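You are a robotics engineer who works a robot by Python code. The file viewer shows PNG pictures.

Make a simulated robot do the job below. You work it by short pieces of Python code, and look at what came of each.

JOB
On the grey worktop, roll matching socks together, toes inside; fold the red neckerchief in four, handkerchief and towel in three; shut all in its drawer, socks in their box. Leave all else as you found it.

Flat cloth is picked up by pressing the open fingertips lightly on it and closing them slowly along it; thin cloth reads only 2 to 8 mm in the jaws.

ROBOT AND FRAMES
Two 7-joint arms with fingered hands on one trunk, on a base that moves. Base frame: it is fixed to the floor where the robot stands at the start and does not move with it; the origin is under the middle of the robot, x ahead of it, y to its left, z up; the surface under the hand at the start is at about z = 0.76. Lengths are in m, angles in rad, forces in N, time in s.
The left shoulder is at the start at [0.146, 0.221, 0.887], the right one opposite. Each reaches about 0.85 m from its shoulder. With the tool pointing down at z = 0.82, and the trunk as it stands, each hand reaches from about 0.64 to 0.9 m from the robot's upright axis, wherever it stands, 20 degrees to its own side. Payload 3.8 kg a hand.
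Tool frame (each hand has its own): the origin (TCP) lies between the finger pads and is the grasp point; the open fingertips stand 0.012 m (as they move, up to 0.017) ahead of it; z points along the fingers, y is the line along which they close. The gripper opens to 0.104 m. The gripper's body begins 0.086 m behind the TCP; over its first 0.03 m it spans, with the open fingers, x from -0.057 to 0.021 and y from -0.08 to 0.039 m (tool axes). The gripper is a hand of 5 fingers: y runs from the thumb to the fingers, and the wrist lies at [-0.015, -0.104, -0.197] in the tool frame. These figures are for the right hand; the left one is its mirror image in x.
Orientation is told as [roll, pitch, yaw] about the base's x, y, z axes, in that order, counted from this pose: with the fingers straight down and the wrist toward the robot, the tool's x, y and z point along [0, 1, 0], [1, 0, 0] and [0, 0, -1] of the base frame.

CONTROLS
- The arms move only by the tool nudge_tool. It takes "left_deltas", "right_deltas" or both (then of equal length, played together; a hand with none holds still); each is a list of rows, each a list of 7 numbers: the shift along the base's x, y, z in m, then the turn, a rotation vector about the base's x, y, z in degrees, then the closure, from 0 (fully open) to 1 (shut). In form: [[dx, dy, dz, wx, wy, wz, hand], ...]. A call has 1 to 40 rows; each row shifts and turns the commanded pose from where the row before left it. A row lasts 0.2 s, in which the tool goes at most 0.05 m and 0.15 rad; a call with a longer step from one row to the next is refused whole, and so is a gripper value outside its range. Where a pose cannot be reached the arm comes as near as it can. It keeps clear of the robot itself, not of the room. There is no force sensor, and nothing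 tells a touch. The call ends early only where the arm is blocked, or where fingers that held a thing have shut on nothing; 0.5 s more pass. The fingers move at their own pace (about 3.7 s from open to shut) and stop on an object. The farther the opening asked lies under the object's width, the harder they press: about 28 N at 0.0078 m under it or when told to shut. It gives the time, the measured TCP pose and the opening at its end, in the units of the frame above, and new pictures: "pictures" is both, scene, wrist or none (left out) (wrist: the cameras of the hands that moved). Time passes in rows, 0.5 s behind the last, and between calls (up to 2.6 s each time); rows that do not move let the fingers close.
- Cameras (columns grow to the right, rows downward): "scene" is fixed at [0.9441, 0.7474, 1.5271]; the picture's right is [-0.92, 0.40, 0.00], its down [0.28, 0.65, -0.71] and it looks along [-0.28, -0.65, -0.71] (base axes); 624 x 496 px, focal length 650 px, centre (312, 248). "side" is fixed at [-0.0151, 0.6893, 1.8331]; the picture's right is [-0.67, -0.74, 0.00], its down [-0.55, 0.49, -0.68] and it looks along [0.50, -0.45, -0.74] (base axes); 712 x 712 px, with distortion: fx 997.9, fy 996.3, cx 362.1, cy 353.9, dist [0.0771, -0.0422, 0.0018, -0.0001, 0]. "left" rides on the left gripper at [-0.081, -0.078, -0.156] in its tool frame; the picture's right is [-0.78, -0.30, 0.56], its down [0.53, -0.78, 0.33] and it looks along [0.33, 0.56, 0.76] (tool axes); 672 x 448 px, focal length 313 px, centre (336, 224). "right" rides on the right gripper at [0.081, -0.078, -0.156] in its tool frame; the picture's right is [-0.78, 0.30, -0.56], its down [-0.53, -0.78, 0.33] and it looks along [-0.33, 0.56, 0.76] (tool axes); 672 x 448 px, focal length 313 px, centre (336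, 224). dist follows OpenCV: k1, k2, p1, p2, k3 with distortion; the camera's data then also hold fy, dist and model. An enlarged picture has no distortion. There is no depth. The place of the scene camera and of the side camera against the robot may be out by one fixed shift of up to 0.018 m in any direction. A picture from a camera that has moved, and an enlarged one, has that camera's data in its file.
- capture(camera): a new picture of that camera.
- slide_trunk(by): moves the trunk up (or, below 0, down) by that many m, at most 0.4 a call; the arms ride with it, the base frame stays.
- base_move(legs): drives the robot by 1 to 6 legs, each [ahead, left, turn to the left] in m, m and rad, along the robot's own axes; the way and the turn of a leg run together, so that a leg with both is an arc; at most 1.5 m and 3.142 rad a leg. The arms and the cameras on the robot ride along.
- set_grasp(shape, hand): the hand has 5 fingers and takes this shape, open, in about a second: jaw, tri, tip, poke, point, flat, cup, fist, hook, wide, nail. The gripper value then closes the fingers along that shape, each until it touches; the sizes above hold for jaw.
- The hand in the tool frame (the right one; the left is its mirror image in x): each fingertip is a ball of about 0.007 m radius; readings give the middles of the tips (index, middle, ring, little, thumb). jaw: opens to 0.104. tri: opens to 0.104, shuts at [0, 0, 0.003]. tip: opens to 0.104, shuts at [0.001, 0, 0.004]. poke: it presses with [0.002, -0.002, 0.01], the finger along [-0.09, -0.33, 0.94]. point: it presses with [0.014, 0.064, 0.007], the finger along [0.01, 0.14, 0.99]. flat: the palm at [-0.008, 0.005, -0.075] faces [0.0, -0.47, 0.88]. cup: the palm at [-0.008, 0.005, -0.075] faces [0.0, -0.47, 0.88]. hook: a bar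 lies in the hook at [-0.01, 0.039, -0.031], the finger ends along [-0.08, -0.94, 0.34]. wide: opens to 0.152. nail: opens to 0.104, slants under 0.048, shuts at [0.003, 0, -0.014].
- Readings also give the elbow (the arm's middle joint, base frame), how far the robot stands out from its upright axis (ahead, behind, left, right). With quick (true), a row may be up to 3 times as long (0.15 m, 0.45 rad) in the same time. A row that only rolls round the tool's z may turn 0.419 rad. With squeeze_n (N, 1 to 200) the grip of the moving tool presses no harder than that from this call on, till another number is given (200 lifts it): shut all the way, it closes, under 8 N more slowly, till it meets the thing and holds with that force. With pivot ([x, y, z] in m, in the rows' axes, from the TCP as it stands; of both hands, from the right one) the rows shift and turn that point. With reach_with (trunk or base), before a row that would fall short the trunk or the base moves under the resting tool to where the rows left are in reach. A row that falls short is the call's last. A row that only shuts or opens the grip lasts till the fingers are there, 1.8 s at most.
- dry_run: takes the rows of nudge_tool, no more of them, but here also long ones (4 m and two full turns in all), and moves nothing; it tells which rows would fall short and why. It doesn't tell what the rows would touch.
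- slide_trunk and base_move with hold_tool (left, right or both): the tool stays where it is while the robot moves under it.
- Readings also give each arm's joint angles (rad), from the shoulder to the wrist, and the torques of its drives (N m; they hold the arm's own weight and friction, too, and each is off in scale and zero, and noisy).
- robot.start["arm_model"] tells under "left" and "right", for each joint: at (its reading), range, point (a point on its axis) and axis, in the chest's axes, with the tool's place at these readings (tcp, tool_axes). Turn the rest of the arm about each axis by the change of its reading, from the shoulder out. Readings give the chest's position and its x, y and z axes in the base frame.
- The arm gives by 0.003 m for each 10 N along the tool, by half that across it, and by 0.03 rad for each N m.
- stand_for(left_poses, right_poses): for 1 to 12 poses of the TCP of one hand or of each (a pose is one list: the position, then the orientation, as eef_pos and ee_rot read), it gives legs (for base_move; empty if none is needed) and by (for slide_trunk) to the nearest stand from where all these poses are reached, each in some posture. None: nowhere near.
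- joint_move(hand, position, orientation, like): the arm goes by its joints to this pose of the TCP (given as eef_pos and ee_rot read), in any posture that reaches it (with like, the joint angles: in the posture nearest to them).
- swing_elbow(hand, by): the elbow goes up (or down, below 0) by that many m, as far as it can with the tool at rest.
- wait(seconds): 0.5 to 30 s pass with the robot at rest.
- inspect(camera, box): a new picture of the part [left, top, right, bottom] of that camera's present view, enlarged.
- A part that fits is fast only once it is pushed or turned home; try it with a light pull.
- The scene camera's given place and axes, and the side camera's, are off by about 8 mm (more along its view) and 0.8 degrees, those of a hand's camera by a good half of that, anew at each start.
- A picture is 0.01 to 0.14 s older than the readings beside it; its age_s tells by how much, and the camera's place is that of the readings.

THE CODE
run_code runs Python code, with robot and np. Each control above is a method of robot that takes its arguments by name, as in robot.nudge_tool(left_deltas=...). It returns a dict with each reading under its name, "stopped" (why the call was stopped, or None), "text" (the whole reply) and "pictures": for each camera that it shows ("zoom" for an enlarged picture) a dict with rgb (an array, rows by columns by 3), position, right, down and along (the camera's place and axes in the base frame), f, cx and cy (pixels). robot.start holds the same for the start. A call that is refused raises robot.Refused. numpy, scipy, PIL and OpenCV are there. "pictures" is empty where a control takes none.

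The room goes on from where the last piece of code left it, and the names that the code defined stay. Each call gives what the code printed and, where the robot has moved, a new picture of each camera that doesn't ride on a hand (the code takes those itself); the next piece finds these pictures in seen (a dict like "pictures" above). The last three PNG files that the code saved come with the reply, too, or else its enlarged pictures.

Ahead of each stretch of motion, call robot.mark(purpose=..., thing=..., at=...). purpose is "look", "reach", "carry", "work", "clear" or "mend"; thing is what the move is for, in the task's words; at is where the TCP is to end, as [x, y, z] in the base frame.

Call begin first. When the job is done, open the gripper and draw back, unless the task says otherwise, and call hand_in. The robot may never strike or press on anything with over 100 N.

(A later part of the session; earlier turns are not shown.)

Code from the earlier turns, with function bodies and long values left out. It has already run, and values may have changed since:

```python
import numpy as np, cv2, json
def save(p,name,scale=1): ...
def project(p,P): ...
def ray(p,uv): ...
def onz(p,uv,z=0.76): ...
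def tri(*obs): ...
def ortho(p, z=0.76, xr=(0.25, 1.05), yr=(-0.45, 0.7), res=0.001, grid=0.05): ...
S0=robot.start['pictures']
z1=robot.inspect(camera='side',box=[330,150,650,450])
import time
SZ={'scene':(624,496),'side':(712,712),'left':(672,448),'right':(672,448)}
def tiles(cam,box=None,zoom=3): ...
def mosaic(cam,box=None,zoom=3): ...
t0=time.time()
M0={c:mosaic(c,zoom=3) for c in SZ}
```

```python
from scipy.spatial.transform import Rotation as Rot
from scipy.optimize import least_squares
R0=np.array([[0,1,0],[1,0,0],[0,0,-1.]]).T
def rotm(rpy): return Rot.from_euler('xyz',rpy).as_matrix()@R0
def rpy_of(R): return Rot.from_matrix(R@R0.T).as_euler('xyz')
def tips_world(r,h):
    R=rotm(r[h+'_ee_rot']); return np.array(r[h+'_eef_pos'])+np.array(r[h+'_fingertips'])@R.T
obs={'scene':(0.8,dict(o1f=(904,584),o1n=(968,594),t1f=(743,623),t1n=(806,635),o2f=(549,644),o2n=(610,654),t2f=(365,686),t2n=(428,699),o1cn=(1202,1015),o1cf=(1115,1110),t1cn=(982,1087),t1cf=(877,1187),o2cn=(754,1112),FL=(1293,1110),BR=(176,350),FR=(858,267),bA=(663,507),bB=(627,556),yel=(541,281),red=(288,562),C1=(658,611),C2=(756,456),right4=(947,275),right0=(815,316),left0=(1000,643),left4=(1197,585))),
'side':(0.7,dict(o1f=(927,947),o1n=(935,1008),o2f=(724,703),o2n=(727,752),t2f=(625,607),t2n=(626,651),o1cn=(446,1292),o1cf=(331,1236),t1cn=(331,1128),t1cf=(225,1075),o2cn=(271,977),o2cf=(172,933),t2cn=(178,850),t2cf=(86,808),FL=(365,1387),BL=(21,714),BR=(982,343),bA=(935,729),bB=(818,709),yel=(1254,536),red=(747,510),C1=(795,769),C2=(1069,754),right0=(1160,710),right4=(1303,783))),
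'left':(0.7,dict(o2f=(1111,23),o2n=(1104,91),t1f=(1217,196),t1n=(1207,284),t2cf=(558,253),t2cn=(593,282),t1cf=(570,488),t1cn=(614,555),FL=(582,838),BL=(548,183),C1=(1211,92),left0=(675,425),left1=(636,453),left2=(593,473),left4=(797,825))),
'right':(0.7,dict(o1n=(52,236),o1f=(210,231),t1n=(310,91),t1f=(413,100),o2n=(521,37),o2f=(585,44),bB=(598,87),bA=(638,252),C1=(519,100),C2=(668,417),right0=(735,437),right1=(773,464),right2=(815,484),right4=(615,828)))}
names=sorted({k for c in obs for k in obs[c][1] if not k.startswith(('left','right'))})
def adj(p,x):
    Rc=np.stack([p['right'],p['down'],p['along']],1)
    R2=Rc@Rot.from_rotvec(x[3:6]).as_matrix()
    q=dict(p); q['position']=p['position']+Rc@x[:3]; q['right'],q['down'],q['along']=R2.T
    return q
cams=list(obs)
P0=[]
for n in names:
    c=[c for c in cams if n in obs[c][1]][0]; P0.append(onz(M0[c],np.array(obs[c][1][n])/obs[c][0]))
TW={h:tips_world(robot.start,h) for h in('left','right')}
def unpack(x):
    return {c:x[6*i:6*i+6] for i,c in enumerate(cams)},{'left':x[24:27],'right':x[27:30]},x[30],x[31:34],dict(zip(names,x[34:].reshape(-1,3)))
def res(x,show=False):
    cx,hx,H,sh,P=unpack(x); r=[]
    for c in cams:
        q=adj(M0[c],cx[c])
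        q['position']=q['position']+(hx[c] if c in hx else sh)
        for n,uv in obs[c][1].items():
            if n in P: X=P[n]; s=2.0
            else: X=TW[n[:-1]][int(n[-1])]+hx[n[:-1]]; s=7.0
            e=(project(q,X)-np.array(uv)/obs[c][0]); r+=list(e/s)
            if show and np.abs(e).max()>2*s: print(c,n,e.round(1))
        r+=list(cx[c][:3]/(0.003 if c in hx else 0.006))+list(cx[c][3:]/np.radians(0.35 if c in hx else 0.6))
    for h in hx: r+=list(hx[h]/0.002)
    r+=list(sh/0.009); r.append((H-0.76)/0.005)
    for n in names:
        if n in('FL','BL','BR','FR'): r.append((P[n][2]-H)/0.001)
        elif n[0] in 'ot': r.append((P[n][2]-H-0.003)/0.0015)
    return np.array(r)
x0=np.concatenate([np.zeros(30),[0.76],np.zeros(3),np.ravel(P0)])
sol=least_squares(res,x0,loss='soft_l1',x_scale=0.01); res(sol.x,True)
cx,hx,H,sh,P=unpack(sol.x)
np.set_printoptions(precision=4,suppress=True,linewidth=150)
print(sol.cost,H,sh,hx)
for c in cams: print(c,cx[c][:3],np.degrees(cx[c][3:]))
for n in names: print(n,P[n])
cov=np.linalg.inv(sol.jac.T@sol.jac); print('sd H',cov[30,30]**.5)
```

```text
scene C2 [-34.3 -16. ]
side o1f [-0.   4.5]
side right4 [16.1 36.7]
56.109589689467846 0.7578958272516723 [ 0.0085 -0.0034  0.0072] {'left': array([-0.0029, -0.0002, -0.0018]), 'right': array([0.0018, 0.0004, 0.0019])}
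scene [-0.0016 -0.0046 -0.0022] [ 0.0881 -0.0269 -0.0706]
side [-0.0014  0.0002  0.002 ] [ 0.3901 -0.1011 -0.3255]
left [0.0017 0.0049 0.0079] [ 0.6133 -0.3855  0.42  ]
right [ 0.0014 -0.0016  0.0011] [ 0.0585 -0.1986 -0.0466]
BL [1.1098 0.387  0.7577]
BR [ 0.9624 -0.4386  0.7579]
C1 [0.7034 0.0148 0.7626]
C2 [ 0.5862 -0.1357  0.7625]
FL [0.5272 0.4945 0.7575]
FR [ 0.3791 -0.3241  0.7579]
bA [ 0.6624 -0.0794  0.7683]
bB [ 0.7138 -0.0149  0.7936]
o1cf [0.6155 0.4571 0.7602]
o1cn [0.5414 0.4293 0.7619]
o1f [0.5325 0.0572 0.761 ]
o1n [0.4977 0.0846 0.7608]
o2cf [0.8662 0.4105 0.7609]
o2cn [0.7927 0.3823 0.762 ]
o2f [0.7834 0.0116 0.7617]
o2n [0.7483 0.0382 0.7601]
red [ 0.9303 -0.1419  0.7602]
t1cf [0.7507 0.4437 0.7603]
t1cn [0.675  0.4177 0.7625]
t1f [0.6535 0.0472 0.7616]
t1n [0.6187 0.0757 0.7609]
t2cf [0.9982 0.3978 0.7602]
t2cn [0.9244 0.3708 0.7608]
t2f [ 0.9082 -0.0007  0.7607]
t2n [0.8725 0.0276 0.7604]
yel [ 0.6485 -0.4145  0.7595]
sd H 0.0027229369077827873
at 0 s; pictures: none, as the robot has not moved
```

```python
CAL={c:cx[c].copy() for c in cams}; SH=sh.copy(); HX=dict(hx)
def fix(p,cam=None):
    cam=cam or p['cam']
    q=adj(p,CAL[cam]); q['position']=q['position']+(SH if cam in('scene','side') else HX[cam]); q['cam']=cam
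    return q
PT=P
TH=np.radians(-10.25); TO=np.array([*(P['FL'][:2]+P['FR'][:2])/2,0]); ZT=0.759
RT=Rot.from_euler('z',TH).as_matrix()
def W(u,v,h=0.):   # table frame (u forward, v left, h over the top) -> base
    return TO+RT@np.array([u,v,0.])+np.array([0,0,ZT+h])
def T(P): 
    q=(np.asarray(P)-TO)@RT; q[...,2]-=ZT; return q
def RW(yaw=0,pitch=0,roll=0):  # degrees; yaw in the table frame; pitch>0: fingers swing toward tool +y (away from wrist); roll about the closing line
    R=Rot.from_euler('z',TH+np.radians(yaw)).as_matrix()
    return R@Rot.from_euler('y',-np.radians(pitch)).as_matrix()@Rot.from_euler('x',np.radians(roll)).as_matrix()@R0
for n in names: print(n,T(P[n]))
def tortho(p,h=0.,ur=(-0.05,0.62),vr=(-0.45,0.45),res=0.001,grid=0.05,marks=()):
    us=np.arange(ur[1],ur[0],-res); vs=np.arange(vr[1],vr[0],-res)
    U,V=np.meshgrid(us,vs,indexing='ij')
    Pw=TO+np.stack([U,V,np.full_like(U,ZT+h)],-1)@RT.T
    uv=project(p,Pw).astype(np.float32)
    im=cv2.remap(np.asarray(p['rgb']).astype(np.uint8),uv[...,0],uv[...,1],cv2.INTER_CUBIC)
    if grid:
        ov=im.copy()
        gu=np.arange(np.ceil(ur[0]/grid-1e-6)*grid,ur[1],grid); gv=np.arange(np.ceil(vr[0]/grid-1e-6)*grid,vr[1],grid)
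        for x in gu:
            r=int(round((ur[1]-x)/res)); cv2.line(ov,(0,r),(im.shape[1],r),(255,255,255),1)
        for y in gv:
            c=int(round((vr[1]-y)/res)); cv2.line(ov,(c,0),(c,im.shape[0]),(255,255,255),1)
        im=cv2.addWeighted(im,0.78,ov,0.22,0)
        for x in gu: cv2.putText(im,'%.2f'%x,(2,int(round((ur[1]-x)/res))-2),0,0.4,(255,255,0),1)
        for y in gv: cv2.putText(im,'%.2f'%y,(int(round((vr[1]-y)/res))-15,12),0,0.38,(255,255,0),1)
    for m in marks: cv2.circle(im,(int(round((vr[1]-m[1])/res)),int(round((ur[1]-m[0])/res))),4,(0,0,255),1)
    return im
M0f={c:fix(M0[c]) for c in M0}
save(tortho(M0f['scene'],0.003,res=0.0008),'o1.png');save(tortho(M0f['side'],0.003,res=0.0008),'o2.png')
# robot parts
print('head front',tri((M0f['scene'],np.array((1385,200))/0.8),(M0f['side'],np.array((1265,925))/0.7)))
for y in(0.08,0.12,0.16):
    o,d=ray(M0f['scene'],np.array((1235,795))/0.8); print('knee',o+d*(y-o[1])/d[1])
print('handle', tri((M0f['side'],np.array((908,1207))/0.7),(M0f['left'],np.array((1325,768))/0.7)), tri((M0f['side'],np.array((1080,1122))/0.7),(M0f['right'],np.array((78,592))/0.7)))
```

```text
BL [ 0.5925  0.4138 -0.0013]
BR [ 0.5943 -0.4248 -0.0011]
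C1 [ 0.2588 -0.0247  0.0036]
C2 [ 0.1702 -0.1937  0.0035]
FL [ 0.0001  0.4159 -0.0015]
FR [-0.0001 -0.4159 -0.0011]
bA [ 0.2352 -0.1248  0.0093]
bB [ 0.2743 -0.0522  0.0346]
o1cf [0.0936 0.3949 0.0012]
o1cn [0.0256 0.3543 0.0029]
o1f [ 0.0831 -0.0135  0.002 ]
o1n [0.044  0.0073 0.0018]
o2cf [0.3486 0.3936 0.0019]
o2cn [0.2813 0.3527 0.003 ]
o2f [ 0.3381 -0.0137  0.0027]
o2n [0.2988 0.0063 0.0011]
red [ 0.5099 -0.1385  0.0012]
t1cf [0.2289 0.4057 0.0013]
t1cn [0.1592 0.3667 0.0035]
t1f [ 0.2039 -0.0017  0.0026]
t1n [0.1646 0.0201 0.0019]
t2cf [0.4807 0.4046 0.0012]
t2cn [0.4128 0.3649 0.0018]
t2f [ 0.4631 -0.0036  0.0017]
t2n [0.4229 0.0179 0.0014]
yel [ 0.2811 -0.4569  0.0005]
head front (array([0.28  , 0.1261, 1.0631]), [0.0169, 0.0169])
knee [0.1547 0.08   0.35  ]
knee [0.203  0.12   0.4219]
knee [0.2513 0.16   0.4937]
handle (array([0.4398, 0.1543, 0.6725]), [0.0032, 0.0032]) (array([0.4138, 0.027 , 0.6673]), [0.0, 0.0])
at 0 s; pictures: o1.png, o2.png
```

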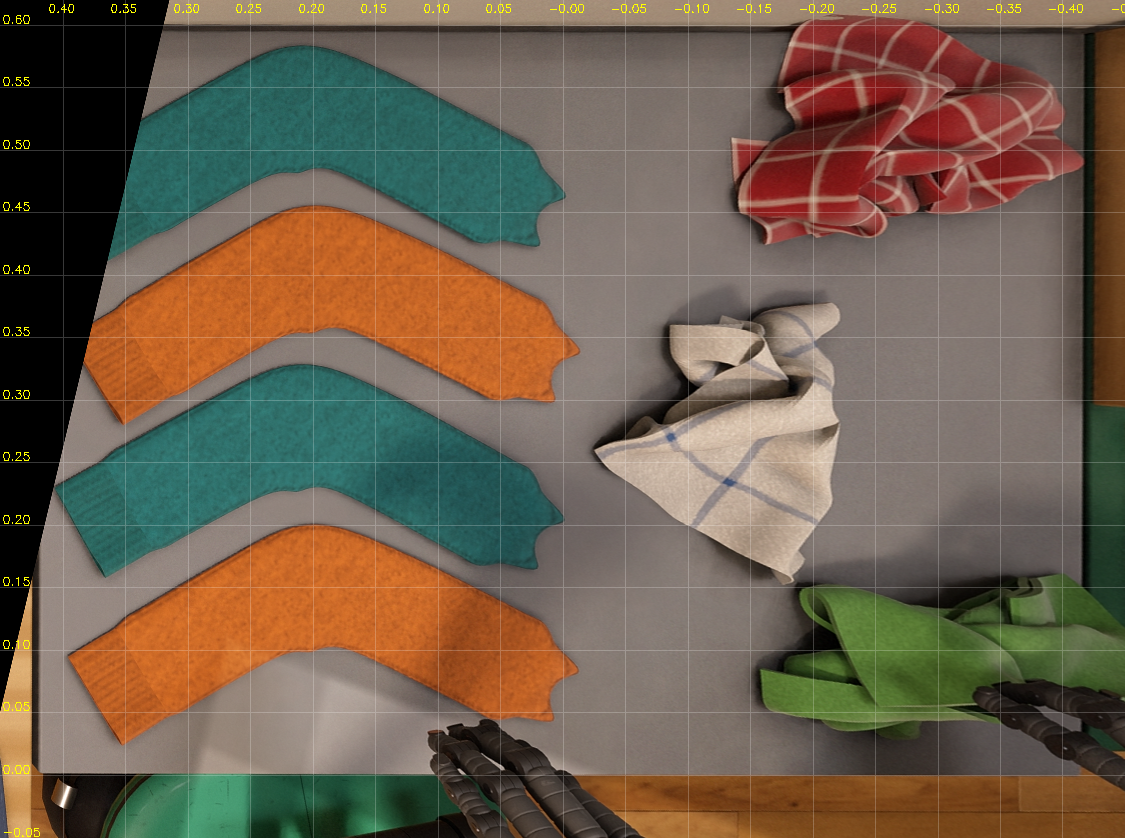

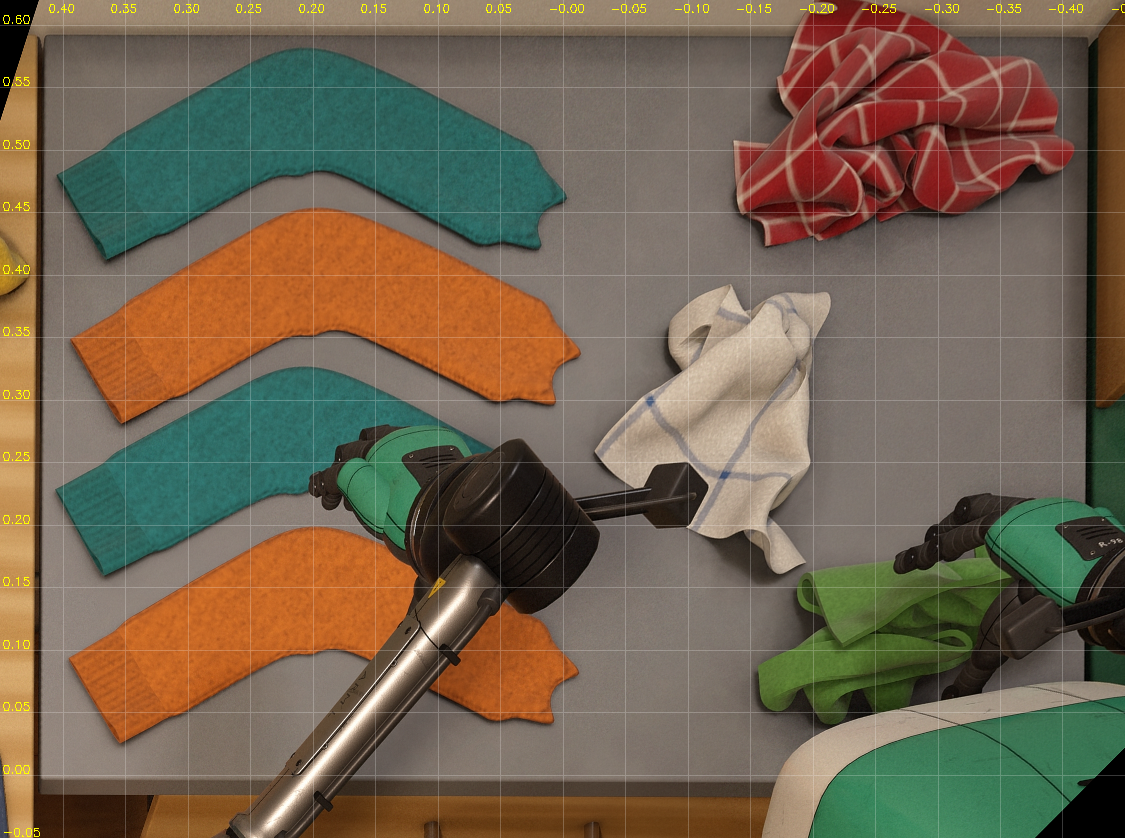

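```python
AM=robot.start['arm_model']
def chest(r): return np.array(r['chest position']),np.array(r['chest axes']).T
def fk(h,q,ch,allpts=False):
    m=AM[h]; R=np.eye(3); t=np.zeros(3); pts=[];axs=[]
    for i in range(7):
        a=np.array(m['axis'][i]);a=a/np.linalg.norm(a);p=np.array(m['point'][i])
        pts.append(R@p+t);axs.append(R@a)
        Ri=Rot.from_rotvec(a*(q[i]-m['at'][i])).as_matrix()
        t=R@(p-Ri@p)+t; R=R@Ri
    p=R@np.array(m['tcp'])+t; Rt=R@np.array(m['tool_axes']).T
    c,Rc=ch
    if allpts: return c+Rc@p,Rc@Rt,c+np.array(pts)@Rc.T,np.array(axs)@Rc.T
    return c+Rc@p,Rc@Rt
def ik(h,p,R,ch,q0,it=80,qref=None):
    q=np.array(q0,float); lo,hi=np.array(AM[h]['range']).T; lo=lo+0.03;hi=hi-0.03
    for k in range(it):
        pp,RR,pts,axs=fk(h,q,ch,True)
        e=np.concatenate([p-pp,0.25*Rot.from_matrix(R@RR.T).as_rotvec()])
        if np.linalg.norm(e)<3e-4: break
        J=np.concatenate([np.cross(axs,pp-pts),0.25*axs],1).T
        w=np.ones(7)
        for _ in range(3):
            Jw=J*w; dq=w*(Jw.T@np.linalg.solve(Jw@Jw.T+4e-4*np.eye(6),e))
            b=((q>=hi-1e-6)&(dq>0))|((q<=lo+1e-6)&(dq<0))
            if not b.any(): break
            w[b]=0
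        s=np.abs(dq).max()
        if s>0.3: dq*=0.3/s
        q=np.clip(q+dq,lo,hi)
    return q,np.linalg.norm(e)
r=robot.start; ch0=chest(r)
for h in('left','right'):
    p,R,pts,axs=fk(h,r[h+'_joint angles'],ch0,True); print(p,rpy_of(R)); print(pts)
    print(np.linalg.norm(pts[3]-pts[1]),np.linalg.norm(pts[5]-pts[3]))
for z in(0.05,0.1,0.2,0.3):
    print(z,[onz(M0f['scene'],np.array(uv)/0.8,z)[:2] for uv in[(1308,1072),(1398,1025),(1320,1000),(1450,950),(1230,975),(1310,870)]])
def pose(p,R): return [*map(float,p),*map(float,rpy_of(R))]
for nm,u in(('O1',0.075),('T1',0.2),('O2',0.33),('T2',0.455)):
  for yl,yr in((0,0),(-62,62)):
    s=robot.stand_for(left_poses=[pose(W(u,0.34,0.012),RW(yl))],right_poses=[pose(W(u,0.04,0.012),RW(yr))]); print(nm,yl,s['text'][:300].replace('\n',' | '))
```

```text
[0.5358 0.2706 0.9327] [0.0018 0.005  0.0081]
[[0.1462 0.1519 0.8871]
 [0.1462 0.221  0.8871]
 [0.1724 0.3039 0.8981]
 [0.2539 0.4883 0.9432]
 [0.3224 0.4375 1.0111]
 [0.4322 0.2844 1.1305]
 [0.4651 0.2847 1.0864]]
0.2935304324593944 0.3293282112805002
[ 0.4559 -0.1352  0.8673] [-0.0011  0.0044  0.0093]
[[ 0.1463 -0.1522  0.8871]
 [ 0.1463 -0.2212  0.8871]
 [ 0.1928 -0.2949  0.8966]
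 [ 0.3197 -0.4526  0.9373]
 [ 0.3466 -0.3605  0.989 ]
 [ 0.3524 -0.1509  1.0651]
 [ 0.3853 -0.1507  1.021 ]]
0.293474419595098 0.3293216058893776
0.05 [array([0.1016, 0.2418]), array([-0.0201,  0.236 ]), array([0.0366, 0.1786]), array([-0.1343,  0.1857]), array([0.1067, 0.1146]), array([-0.0604,  0.0374])]
0.1 [array([0.1302, 0.2586]), array([0.0126, 0.253 ]), array([0.0674, 0.1975]), array([-0.0978,  0.2044]), array([0.1352, 0.1356]), array([-0.0263,  0.061 ])]
0.2 [array([0.1874, 0.2922]), array([0.0779, 0.2869]), array([0.1289, 0.2354]), array([-0.0247,  0.2417]), array([0.192 , 0.1777]), array([0.0417, 0.1083])]
0.3 [array([0.2446, 0.3257]), array([0.1433, 0.3209]), array([0.1905, 0.2732]), array([0.0483, 0.279 ]), array([0.2489, 0.2199]), array([0.1098, 0.1556])]
O1 0 legs: [] | by: 0.0
O1 -62 legs: [[0.0, 0.075, 0.0]] | by: 0.0
T1 0 legs: [[0.0, 0.075, 0.0]] | by: 0.0
T1 -62 legs: [[0.15, 0.0, 0.0]] | by: 0.0
O2 0 legs: [[0.15, 0.0, 0.0]] | by: 0.0
O2 -62 legs: [[0.225, 0.15, 0.0]] | by: 0.0
T2 0 legs: [[0.225, 0.15, 0.0]] | by: 0.0
T2 -62 legs: [[0.225, 0.15, 0.0]] | by: 0.0
at 0 s; pictures: scene, side
```

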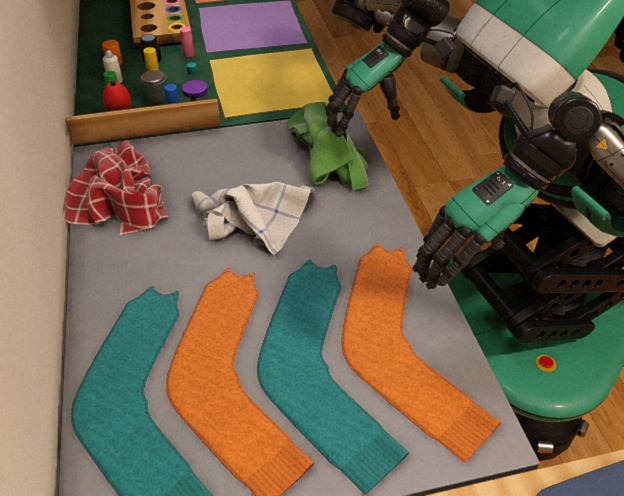

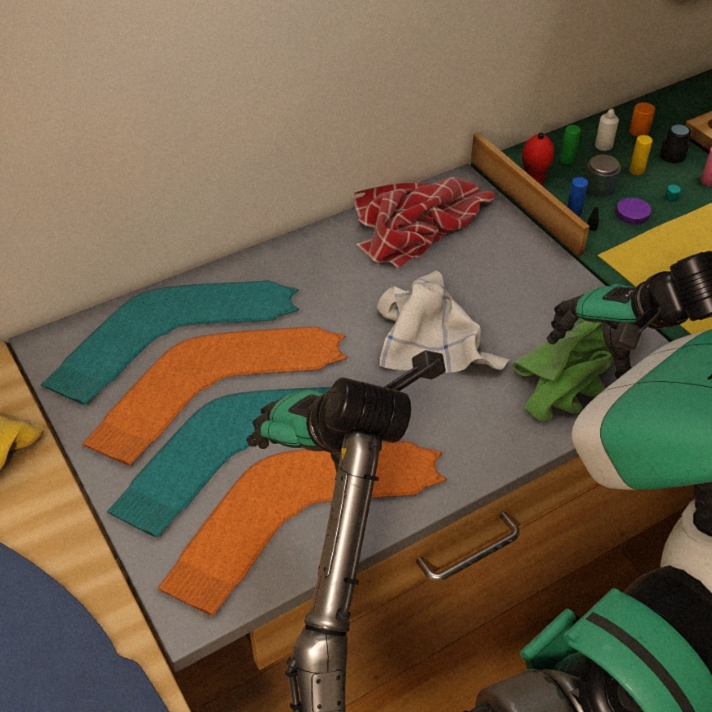

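```python
def chest_at(u,v,hd=0,cl=(0.1127,0.9063,0.5089)):
    Rz=Rot.from_euler('z',TH+np.radians(hd)).as_matrix(); b=W(u,v); b[2]=0
    return b+Rz@np.array([cl[0],0,cl[1]]),Rz@Rot.from_euler('y',cl[2]).as_matrix()
Q0={h:np.array(robot.start[h+'_joint angles']) for h in('left','right')}
def reach(h,p,R,ch,minel=0.84):
    best=None
    for q0 in (Q0[h],np.array([1.6,0.6,-0.6,1.2,1.0,-1.0,0.7]),np.array([2.4,1.4,-0.6,1.2,1.0,-1.0,0.7])):
        q,e=ik(h,p,R,ch,q0,40)
        if e<2e-3:
            pts=fk(h,q,ch,True)[2]
            if pts[3][2]>minel: return q
    return None
def rmap(h,ch,yaw,pitch=0,roll=0,hh=0.012,us=np.arange(0.55,-0.01,-0.1),vs=np.arange(0.4,-0.41,-0.1)):
    return [''.join('#' if reach(h,W(u,v,hh),RW(yaw,pitch,roll),ch) is not None else '.' for v in vs) for u in us]
t0=time.time()
ch=chest_at(-0.28,0.06)
cases=[('left',0,0),('left',-30,0),('left',-62,0),('left',-62,25),('right',0,0),('right',62,0),('right',62,40),('right',62,-45),('right',118,0),('right',118,40),('right',118,-45)]
ms=[rmap(h,ch,y,p) for h,y,p in cases]
print('  '.join('%-9s'%(h[0]+str(y)+','+str(p)) for h,y,p in cases))
for i in range(len(ms[0])): print('  '.join(m[i] for m in ms))
print(time.time()-t0)
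```

```text
l0,0       l-30,0     l-62,0     l-62,25    r0,0       r62,0      r62,40     r62,-45    r118,0     r118,40    r118,-45 
####.....  .###.....  .........  ..###....  ....####.  .........  ..#..#...  .........  .........  .........  .........
######...  ######...  ######...  #######..  ..#######  ..######.  .##.####.  .........  .........  .........  ....#####
######...  #######..  #######..  ########.  ..#######  .########  #########  ...######  ..######.  ..####...  ...######
######...  #######..  #######..  ########.  .########  .########  #..######  ..#######  .########  .######..  ..#######
...###...  #...###..  #######..  ##...###.  .###....#  #########  ###......  ..#######  .########  #######..  ..#######
....##...  .....##..  #....##..  ......##.  ..##....#  .##....##  ##.......  ..####.##  .########  #######..  ..###...#
9.777147054672241
at 0 s; pictures: none, as the robot has not moved
```

```python
def margin(h,p,R,ch):
    # best joint-limit margin over the elbow's self-motion
    lo,hi=np.array(AM[h]['range']).T; best=-1;bq=None
    for q0 in (Q0[h],np.array([1.6,0.6,-0.6,1.2,1.0,-1.0,0.7]),np.array([2.4,1.4,-0.6,1.2,1.0,-1.0,0.7]),np.array([2.7,1.0,-1.0,2.2,1.5,-1.6,0.7])):
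        q,e=ik(h,p,R,ch,q0,40)
        if e<2e-3 and fk(h,q,ch,True)[2][3][2]>0.84:
            m=min((q-lo).min(),(hi-q).min())
            if m>best: best,bq=m,q
    return best
for bu in(-0.26,-0.29,-0.32):
  for bv,hd in((0.06,0),(0.06,8),(0.06,15)):
    ch=chest_at(bu,bv,hd)
    print(bu,bv,hd,['%.2f/%.2f'%(margin('left',W(u,0.34,0.012),RW(-59),ch),margin('right',W(u,0.05,0.012),RW(65),ch)) for u in(0.085,0.215,0.34,0.47)])
for nm,uv in(('teal',(90,520)),('teal2',(0,490)),('pink',(335,380)),('dark',(150,450))):
    print(nm,[T(onz(M0f['left'],np.array(uv)/0.7,z)) for z in(0.76,0.85,0.95)])
```

```text
-0.26 0.06 0 ['-1.00/-1.00', '0.32/0.28', '0.76/0.76', '0.66/0.74']
-0.26 0.06 8 ['-1.00/-1.00', '0.40/0.15', '0.76/0.62', '0.64/0.81']
-0.26 0.06 15 ['0.05/-1.00', '0.49/0.06', '0.76/0.51', '0.27/0.81']
-0.29 0.06 0 ['0.03/-1.00', '0.42/0.39', '0.75/0.86', '0.62/0.61']
-0.29 0.06 8 ['0.07/-1.00', '0.50/0.26', '0.74/0.74', '0.16/0.79']
-0.29 0.06 15 ['0.14/-1.00', '0.60/0.16', '0.73/0.63', '-1.00/0.79']
-0.32 0.06 0 ['0.10/0.05', '0.53/0.50', '0.73/0.85', '-1.00/-1.00']
-0.32 0.06 8 ['0.17/-1.00', '0.62/0.36', '0.72/0.84', '-1.00/0.75']
-0.32 0.06 15 ['0.24/-1.00', '0.73/0.26', '0.70/0.76', '-1.00/0.76']
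teal [array([0.6951, 1.6361, 0.001 ]), array([0.4948, 1.2043, 0.091 ]), array([0.2723, 0.7245, 0.191 ])]
teal2 [array([1.2149, 2.6855, 0.001 ]), array([0.8678, 1.9574, 0.091 ]), array([0.4823, 1.1483, 0.191 ])]
pink [array([0.5458, 0.783 , 0.001 ]), array([0.3877, 0.5921, 0.091 ]), array([0.212 , 0.3799, 0.191 ])]
dark [array([0.7437, 1.4084, 0.001 ]), array([0.5297, 1.0409, 0.091 ]), array([0.2919, 0.6325, 0.191 ])]
at 0 s; pictures: none, as the robot has not moved
```

```python
from scipy.interpolate import PchipInterpolator
from scipy.spatial.transform import Slerp
CUR={}; LAST=robot.start; LOG=[]; TIPS={}
def sync(r,hands=('left','right')):
    for h in hands:
        c=CUR[h][2] if h in CUR else 0.
        CUR[h]=[np.array(r[h+'_eef_pos']),rotm(r[h+'_ee_rot']),c]
sync(robot.start)
def note(r):
    global LAST
    LAST=r; LOG.append({k:v for k,v in r.items() if k!='pictures'})
def show(r=None,hands=('left','right'),tips=False):
    r=r or LAST
    print('t',r['time'],'stopped',r['stopped'])
    for h in hands:
        p=np.array(r[h+'_eef_pos']); R=rotm(r[h+'_ee_rot'])
        print(h[0],'T',T(p),'err',((p-CUR[h][0])*1000).round(1),'rot %.1f'%np.degrees(Rot.from_matrix(R@CUR[h][1].T).magnitude()),'w',r[h+'_grip_width'],'c %.2f'%CUR[h][2],'q',np.round(r[h+'_joint angles'],2),'tq',r[h+'_joint torques'],'elbow',T(np.array(r[h+'_elbow'])).round(2))
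        if tips: print('   tips',r[h+'_fingertips'],'low',(T(tips_world(r,h))[:,2]-0.007).round(4))
def base_T(r=None):
    x,y,a=(r or LAST)['robot x, y, heading']; return T(np.array([x,y,ZT]))[:2],np.degrees(a-TH)
def drive(u,v,hd=0,**kw):
    x,y,a=LAST['robot x, y, heading']; d=W(u,v)[:2]-[x,y]; da=TH+np.radians(hd)-a
    if abs(da)<0.012: da=0.
    c,s=np.cos(a+da/2),np.sin(a+da/2); k=np.sinc(da/2/np.pi)
    leg=[float((c*d[0]+s*d[1])/k),float((-s*d[0]+c*d[1])/k),float(da)]
    r=robot.base_move(legs=[leg],**kw); note(r); sync(r); print('leg',np.round(leg,3),'base',base_T(r),r['stopped']); return r
robot.mark(purpose='reach',thing='near orange sock',at=list(map(float,W(0.085,0.336,0.015))))
r=drive(-0.35,0.06); show(); print(r['text'][:200]); print(r['chest position'],r['stands out'])
```

```text
leg [ 0.101  0.218 -0.175] base (array([-0.3509,  0.0606]), np.float64(0.5097174827760046)) None
t 2.1 stopped None
l T [0.1844 0.3369 0.1726] err [0. 0. 0.] rot 0.0 w 0.1037 c 0.00 q [ 2.48  1.24 -1.23  2.02  1.54 -1.71  0.77] tq [10.76, -3.19, 6.8, -2.76, -0.45, 0.47, 0.09] elbow [-0.1   0.55  0.18]
r T [ 0.1066 -0.0704  0.1078] err [0. 0. 0.] rot 0.0 w 0.1037 c 0.00 q [ 2.28  1.   -1.06  2.4   1.51 -1.83  1.33] tq [10.37, -0.7, 5.11, -3.22, -0.82, 0.1, -0.08] elbow [-0.03 -0.39  0.18]
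time: 2.1
left_eef_pos: [0.6946, 0.3839, 0.9316]
left_ee_rot: [0.001, 0.007, -0.164]
left_grip_width: 0.1037
left_shape: jaw
left_fingertips: [[-0.0062, 0.0583, 0.003], [0.0105, 0.0593, 0.0038], [0.02
[0.2294, 0.1896, 0.9061] [0.61, 0.37, 0.56, 0.52]
at 2 s; pictures: scene, side
```

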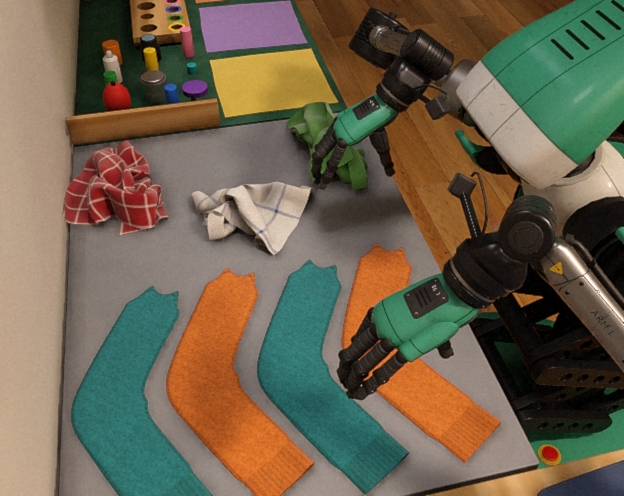

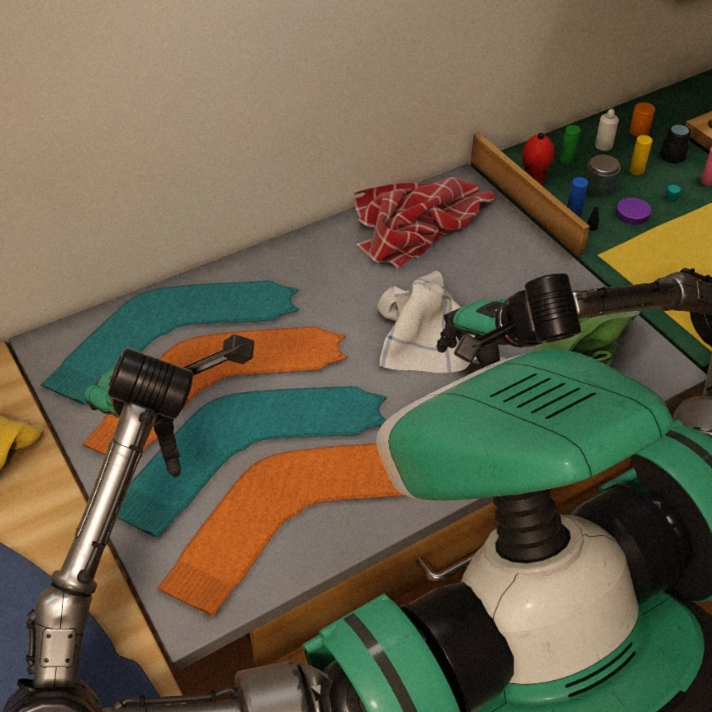

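```python
def draw(p,pts,im=None,col=(255,0,255),r=2):
    im=np.ascontiguousarray(p['rgb']).copy() if im is None else im
    for uv in project(p,np.asarray(pts)).reshape(-1,2):
        if np.all(np.abs(uv)<1e4): cv2.circle(im,(int(round(uv[0])),int(round(uv[1]))),r,col,-1)
    return im
c,Rc=ch0; a=np.linspace(0,2*np.pi,90)
im=None
for d,rad,col in((0.1,0.15,(255,0,255)),(0.2,0.15,(255,255,0)),(0.3,0.15,(0,255,255))):
    pts=c+np.stack([rad*np.cos(a),rad*np.sin(a),-d+0*a],1)@Rc.T
    im=draw(M0f['scene'],pts,im,col,3); print(d,pts[0])
save(im[0:900,1100:],'a.png')
c,Rc=chest(LAST); im=None; ps=fix(seen['side'],'side')
for d,rad,col in((0.1,0.15,(255,0,255)),(0.2,0.15,(255,255,0)),(0.3,0.15,(0,255,255))):
    pts=c+np.stack([rad*np.cos(a),rad*np.sin(a),-d+0*a],1)@Rc.T
    im=draw(ps,pts,im,col,1)
save(im[400:,350:],'b.png',2)
```

```text
0.1 [ 0.194  -0.0001  0.7459]
0.2 [ 0.1453 -0.0001  0.6586]
0.3 [ 0.0965 -0.0001  0.5712]
at 2 s; pictures: a.png, b.png
```

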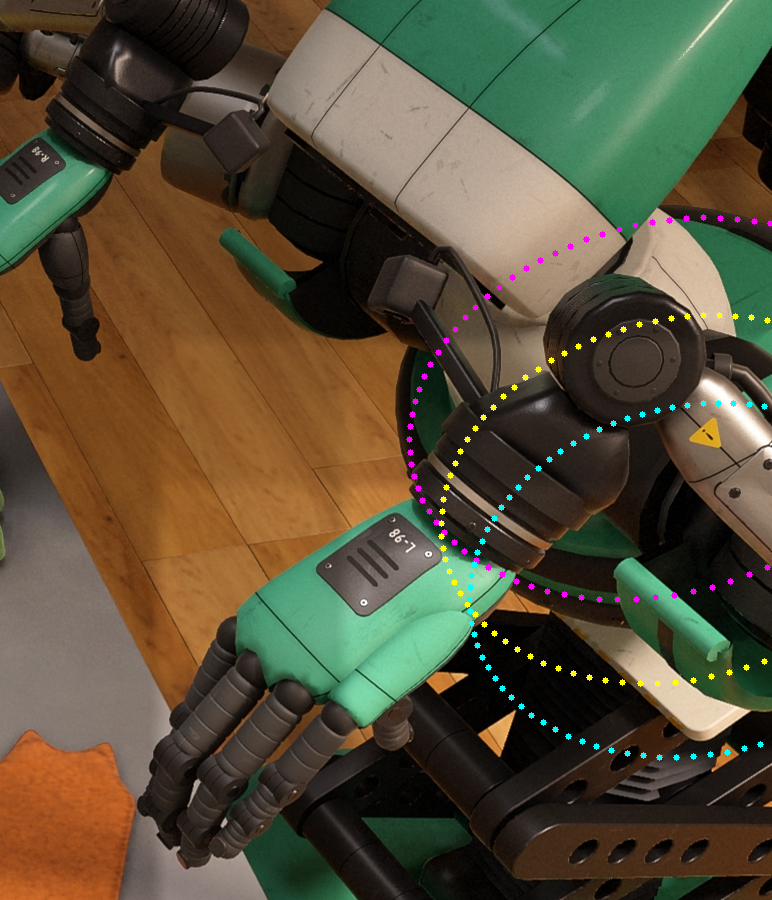

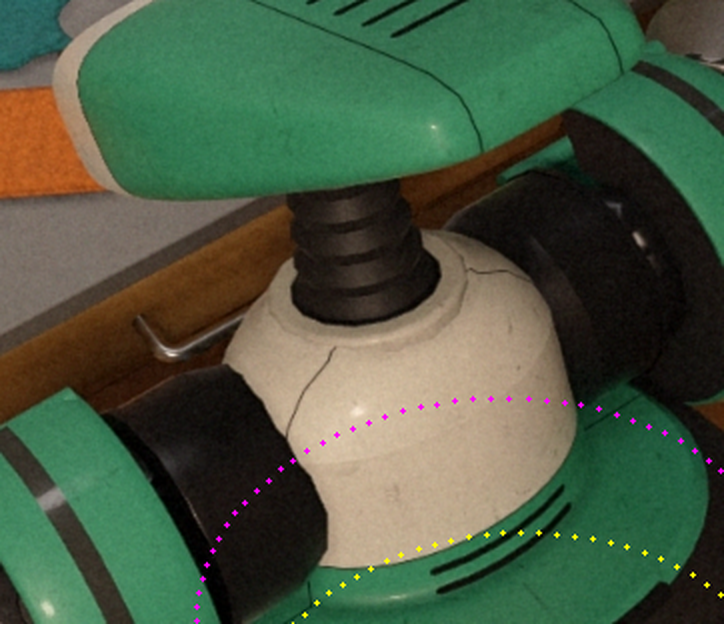

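```python
def plan(L=None,R=None,v=0.04,w=0.125,cs=0.054,ease=True,nmin=None):
    """L,R: lists of (pos,Rmat,closure); None entries keep the last value"""
    WP={}
    for h,ws in(('left',L),('right',R)):
        if ws is None: continue
        cur=list(CUR[h]); out=[cur]
        for x in ws:
            x=list(x)+[None]*(3-len(x)); cur=[cur[i] if x[i] is None else x[i] for i in range(3)]; out.append(cur)
        WP[h]=out
    n=len(next(iter(WP.values())))-1; assert all(len(x)==n+1 for x in WP.values())
    vs=np.broadcast_to(v,n); dur=[]
    for i in range(n):
        d=max(max(np.linalg.norm(x[i+1][0]-x[i][0])/vs[i],Rot.from_matrix(x[i+1][1]@x[i][1].T).magnitude()/w,abs(x[i+1][2]-x[i][2])/cs) for x in WP.values())
        dur.append(max(d,0.5 if nmin is None else np.broadcast_to(nmin,n)[i]))
    k=1.0
    while True:
        tt=np.concatenate([[0],np.cumsum(dur)])*k
        N=int(np.ceil(tt[-1]-1e-6))+(1 if ease and tt[-1]>2 else 0)
        st=np.ones(N)
        if ease and N>3: st[0]=st[-1]=0.5
        ts=np.concatenate([[0],np.cumsum(st)]); ts=np.clip(ts*tt[-1]/ts[-1],0,tt[-1])
        rows={};ok=True;poses={}
        for h,x in WP.items():
            ps=PchipInterpolator(tt,np.array([a[0] for a in x]))(ts)
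            Rs=Slerp(tt,Rot.from_matrix(np.array([a[1] for a in x])))(ts)
            cc=np.interp(ts,tt,[a[2] for a in x])
            dp=np.diff(ps,axis=0); dr=(Rs[1:]*Rs[:-1].inv()).as_rotvec()
            if np.linalg.norm(dp,axis=1).max()>0.0495 or np.linalg.norm(dr,axis=1).max()>0.148: ok=False
            rows[h]=np.concatenate([dp,np.degrees(dr),np.clip(cc[1:,None],0,1)],1); poses[h]=(ps,Rs.as_matrix(),cc)
        if ok: return rows,poses
        k*=1.04
def dry(rows):
    r=robot.dry_run(**{h+'_deltas':x[:40].tolist() for h,x in rows.items()}); return r
def run(rows,poses,check=True,**kw):
    N=len(next(iter(rows.values())))
    if check:
        d=dry(rows); tx=d['text']
        if not DRYOK(d): print('DRY:',tx[:700]); raise RuntimeError('dry run short')
    for s in range(0,N,40):
        r=robot.nudge_tool(**{h+'_deltas':x[s:s+40].tolist() for h,x in rows.items()},**kw); note(r)
        e=min(s+40,N)
        for h in rows: CUR[h]=[poses[h][0][e],poses[h][1][e],float(poses[h][2][e])]
        if r['stopped']:
            print('STOPPED',r['stopped']); sync(r,list(rows)); raise RuntimeError('stopped')
    return r
def go(L=None,R=None,v=0.04,w=0.125,cs=0.054,ease=True,nmin=None,check=True,**kw):
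    return run(*plan(L,R,v,w,cs,ease,nmin),check=check,**kw)
def mark(purpose,thing,at): robot.mark(purpose=purpose,thing=thing,at=[float(a) for a in at])
def dirv(yaw): return np.array([np.cos(np.radians(yaw)),np.sin(np.radians(yaw))])
cuff=np.array([0.0596,0.3746]); toe=np.array([0.0635,-0.003])
gl=cuff+0.050*dirv(-59); gr=toe+0.060*dirv(65); print(gl,gr)
rows,poses=plan(L=[(W(*gl,0.06),RW(-59),0.42),(W(*gl,0.03),)],R=[(W(*gr,0.06),RW(65),0.42),(W(*gr,0.03),)],v=[0.04,0.015])
d=dry(rows); print(len(rows['left']),{k:v for k,v in d.items() if k!='pictures'})
```

```text
[0.0854 0.3317] [0.0889 0.0514]
12 {'stopped': None, 'text': 'every row is in reach\nleft fingertips at the last pose, as now bent (base frame): [[0.611, 0.34, 0.787], [0.627, 0.345, 0.786], [0.643, 0.35, 0.79], [0.656, 0.358, 0.809], [0.575, 0.451, 0.787]]\nright fingertips at the last pose, as now bent (base frame): [[0.578, 0.17, 0.786], [0.592, 0.161, 0.785], [0.606, 0.152, 0.789], [0.617, 0.141, 0.808], [0.515, 0.072, 0.787]]', 'every row is in reach': '', 'left fingertips at the last pose, as now bent (base frame)': [[0.611, 0.34, 0.787], [0.627, 0.345, 0.786], [0.643, 0.35, 0.79], [0.656, 0.358, 0.809], [0.575, 0.451, 0.787]], 'right fingertips at the last pose, as now bent (base frame)': [[0.578, 0.17, 0.786], [0.592, 0.161, 0.785], [0.606, 0.152, 0.789], [0.617, 0.141, 0.808], [0.515, 0.072, 0.787]]}
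at 2 s; pictures: scene, side
```

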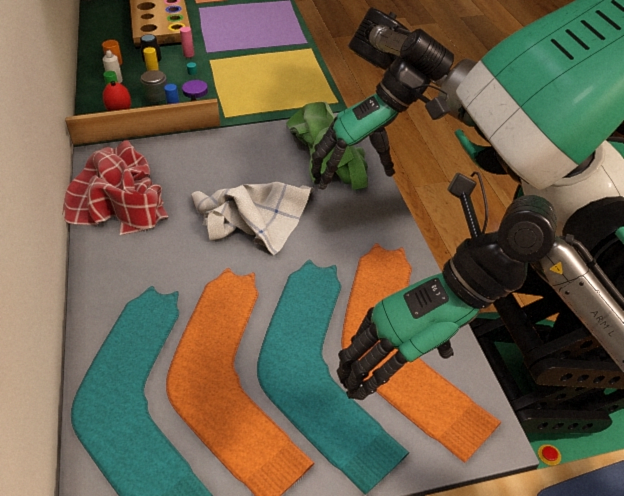

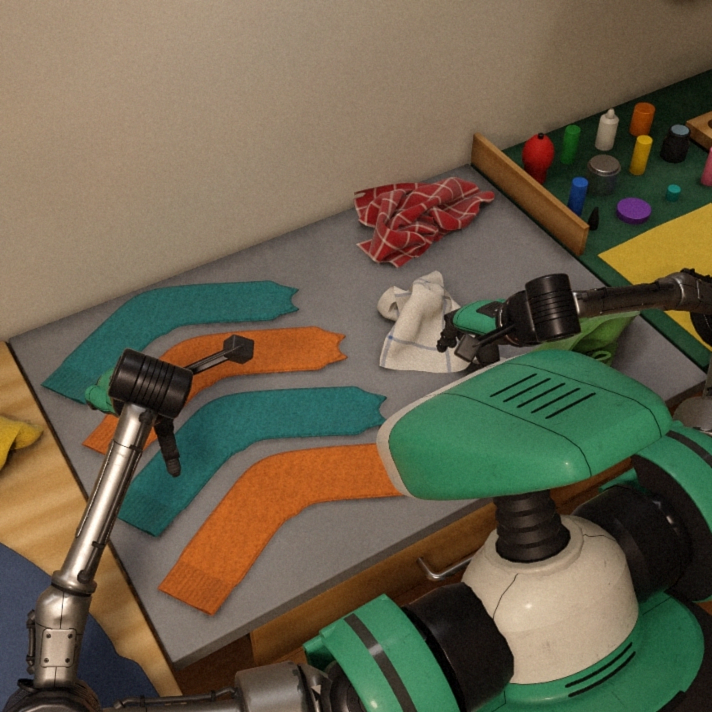

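```python
def DRYOK(d): return d['text'].startswith('every row is in reach')
def zoom_at(cam,P,half=0.1,ref=None):
    """enlarged picture of cam about world point P, half-size in m"""
    p=fix(robot.capture(camera=cam)['pictures'][cam],cam) if cam in('left','right') else fix(S0[cam],cam)
    uv=project(p,P); d=(P-p['position'])@p['along']; s=half/d*p['f']; Wd,Hd=SZ[cam]
    sx=s*Wd/max(Wd,Hd); sy=s*Hd/max(Wd,Hd); sx=min(sx,Wd/2);sy=min(sy,Hd/2)
    x=min(max(uv[0],sx),Wd-sx); y=min(max(uv[1],sy),Hd-sy)
    z=robot.inspect(camera=cam,box=[int(x-sx),int(y-sy),int(x+sx),int(y+sy)])['pictures']['zoom']
    return fix(z,cam)
def sheet(ps,name='v.png',cols=2,hh=None):
    ims=[np.asarray(p['rgb'] if isinstance(p,dict) else p) for p in ps]
    hh=hh or max(i.shape[0] for i in ims)
    ims=[cv2.resize(i,(int(i.shape[1]*hh/i.shape[0]),hh),interpolation=cv2.INTER_AREA if i.shape[0]>hh else cv2.INTER_CUBIC) for i in ims]
    rws=[np.concatenate(ims[i:i+cols],1) for i in range(0,len(ims),cols)]
    w=max(x.shape[1] for x in rws); save(np.concatenate([np.pad(x,((0,0),(0,w-x.shape[1]),(0,0))) for x in rws],0),name)
def handviews(half=0.09,hands=('left','right')):
    return [zoom_at(h,np.array(LAST[h+'_eef_pos']),half) for h in hands]
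mark('reach','near orange sock, cuff and toe',W(*gl,0.017))
run(rows,poses); show(tips=True)
V=handviews(0.11); sheet(V)
```

```text
t 4.9 stopped None
l T [0.0847 0.3313 0.0302] err [-0.7 -0.4  0.2] rot 0.3 w 0.06 c 0.42 q [ 2.25  1.76 -1.37  2.31  2.08 -1.27 -0.45] tq [5.74, -1.7, 6.62, -2.1, 0.11, 0.6, 0.11] elbow [-0.23  0.58  0.13]
   tips [[-0.0062, 0.037, 0.0045], [0.0111, 0.0372, 0.0045], [0.0269, 0.0381, -0.0001], [0.0431, 0.0392, -0.0133], [-0.0008, -0.0379, 0.0023]] low [0.0186 0.0186 0.0232 0.0364 0.021 ]
r T [0.0883 0.0515 0.0296] err [-0.5  0.2 -0.4] rot 0.1 w 0.0585 c 0.42 q [ 1.96  0.83 -1.09  2.34  1.55 -1.3   0.38] tq [11.69, 0.89, 6.24, -1.12, -0.4, 0.68, -0.06] elbow [ 0.01 -0.36  0.11]
   tips [[0.0059, 0.0372, 0.0043], [-0.0108, 0.0367, 0.0036], [-0.0275, 0.0379, -0.0002], [-0.0433, 0.0386, -0.0121], [0.0, -0.0372, 0.0029]] low [0.0182 0.0189 0.0227 0.0346 0.0198]
at 5 s; pictures: scene, side, v.png
```

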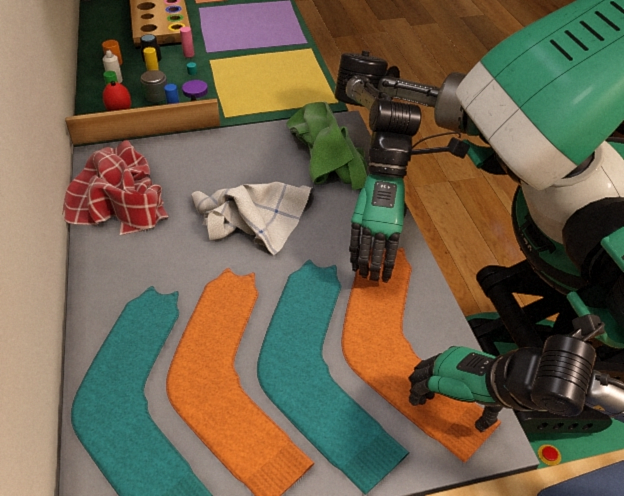

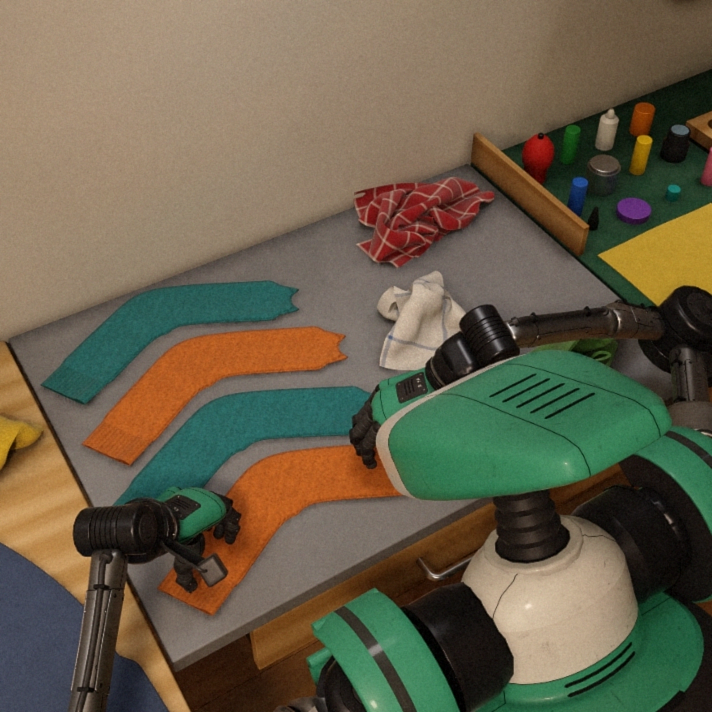

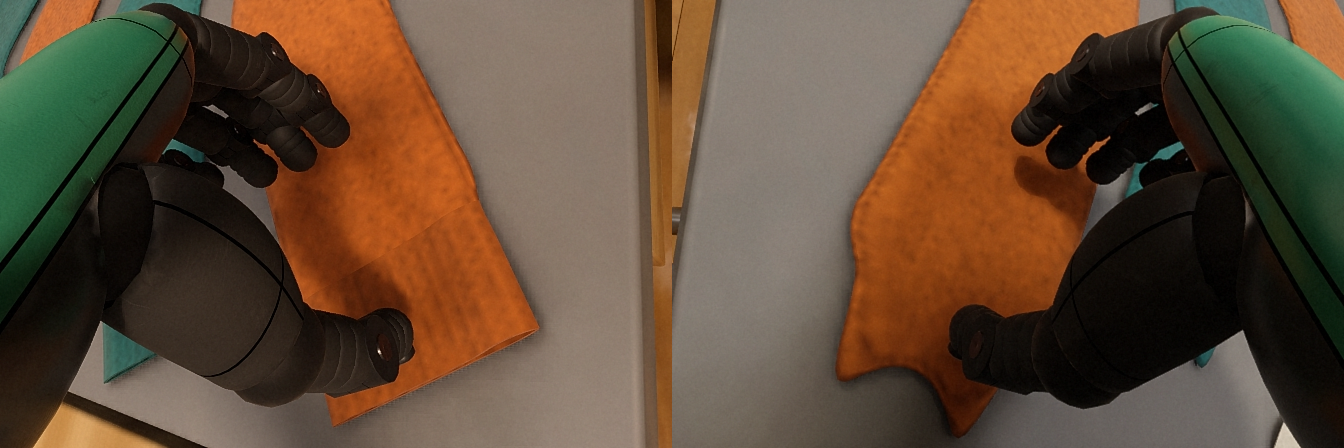

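```python
def wrench(h,r,r0):
    q=r[h+'_joint angles']; pp,RR,pts,axs=fk(h,q,chest(r),True)
    Jv=np.cross(axs,pp-pts); dt=np.array(r[h+'_joint torques'])-np.array(r0[h+'_joint torques'])
    wt=np.array([0.3,0.3,0.5,0.5,1,1,1])
    return -np.linalg.lstsq(Jv*wt[:,None],dt*wt,rcond=None)[0]@RT
r0=None
for hh in(0.018,0.015,0.012):
    r=go(L=[(W(*gl,hh),RW(-59,1.4))],R=[(W(*gr,hh),RW(65,1.0))],v=0.006,check=False); r0=r0 or r
    show(tips=True); print('   F',wrench('left',r,r0).round(1),wrench('right',r,r0).round(1))
    if max(r[h+'_eef_pos'][2]-CUR[h][0][2] for h in CUR)>0.0018: break
sheet(handviews(0.07))
```

```text
t 5.8 stopped None
l T [0.0847 0.3313 0.0182] err [-0.7 -0.4  0.2] rot 0.3 w 0.06 c 0.42 q [ 2.23  1.79 -1.4   2.33  2.08 -1.22 -0.5 ] tq [5.89, -1.31, 6.56, -2.23, 0.24, 0.66, 0.08] elbow [-0.24  0.57  0.13]
   tips [[-0.0062, 0.037, 0.0045], [0.0111, 0.0372, 0.0045], [0.0269, 0.0381, -0.0001], [0.0431, 0.0392, -0.0133], [-0.0008, -0.0379, 0.0023]] low [0.0077 0.0077 0.0123 0.0255 0.0079]
r T [0.0886 0.0515 0.0184] err [-0.2  0.1  0.4] rot 0.4 w 0.0589 c 0.42 q [ 1.92  0.86 -1.1   2.35  1.51 -1.27  0.38] tq [11.69, 1.25, 6.34, -0.88, -0.41, 0.75, -0.12] elbow [ 0.01 -0.36  0.11]
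   tips [[0.0059, 0.0372, 0.0043], [-0.0108, 0.0367, 0.0036], [-0.0275, 0.0379, -0.0002], [-0.0433, 0.0386, -0.0121], [0.0, -0.0372, 0.0029]] low [0.0076 0.0082 0.0119 0.0238 0.0081]
   F [0. 0. 0.] [0. 0. 0.]
t 6.5 stopped None
l T [0.0853 0.3312 0.0151] err [-0.2 -0.5  0.1] rot 0.3 w 0.06 c 0.42 q [ 2.22  1.79 -1.41  2.33  2.07 -1.21 -0.5 ] tq [5.88, -1.63, 6.83, -2.15, 0.12, 0.55, 0.18] elbow [-0.24  0.57  0.13]
   tips [[-0.0062, 0.037, 0.0045], [0.0111, 0.0372, 0.0045], [0.0269, 0.0381, -0.0001], [0.0431, 0.0392, -0.0133], [-0.0008, -0.0379, 0.0023]] low [0.0046 0.0046 0.0092 0.0225 0.0048]
r T [0.0879 0.0508 0.0151] err [-1.  -0.4  0.1] rot 0.3 w 0.0589 c 0.42 q [ 1.92  0.86 -1.11  2.37  1.5  -1.26  0.38] tq [11.19, 1.15, 6.38, -1.24, -0.37, 0.77, -0.15] elbow [ 0.01 -0.36  0.11]
   tips [[0.0059, 0.0372, 0.0043], [-0.0108, 0.0367, 0.0036], [-0.0275, 0.0379, -0.0002], [-0.0433, 0.0386, -0.0121], [0.0, -0.0372, 0.0029]] low [0.0045 0.0051 0.0089 0.0207 0.0045]
   F [ 0.3 -0.4 -0.3] [-0.4 -0.3  0.4]
t 7.2 stopped None
l T [0.0855 0.3315 0.0139] err [ 0.1 -0.3  1.9] rot 0.3 w 0.06 c 0.42 q [ 2.22  1.79 -1.41  2.33  2.07 -1.21 -0.5 ] tq [4.72, -2.28, 5.96, -2.14, -0.04, 0.24, 0.06] elbow [-0.24  0.57  0.13]
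   tips [[-0.0062, 0.037, 0.0045], [0.0111, 0.0372, 0.0045], [0.0269, 0.0381, -0.0001], [0.0431, 0.0392, -0.0133], [-0.0008, -0.0379, 0.0023]] low [0.0033 0.0034 0.008  0.0213 0.0037]
r T [0.0881 0.051  0.0131] err [-0.8 -0.3  1.1] rot 0.4 w 0.0589 c 0.42 q [ 1.91  0.87 -1.11  2.37  1.5  -1.25  0.37] tq [10.43, 0.52, 4.99, -1.06, -0.27, 0.32, -0.18] elbow [ 0.01 -0.36  0.1 ]
   tips [[0.0059, 0.0372, 0.0043], [-0.0108, 0.0367, 0.0036], [-0.0275, 0.0379, -0.0002], [-0.0433, 0.0386, -0.0121], [-0.0006, -0.0381, 0.0024]] low [0.0026 0.0032 0.007  0.0188 0.0029]
   F [ 0.1 -0.3  2.9] [-0.2 -0.5  4.2]
at 7 s; pictures: scene, side, v.png
```

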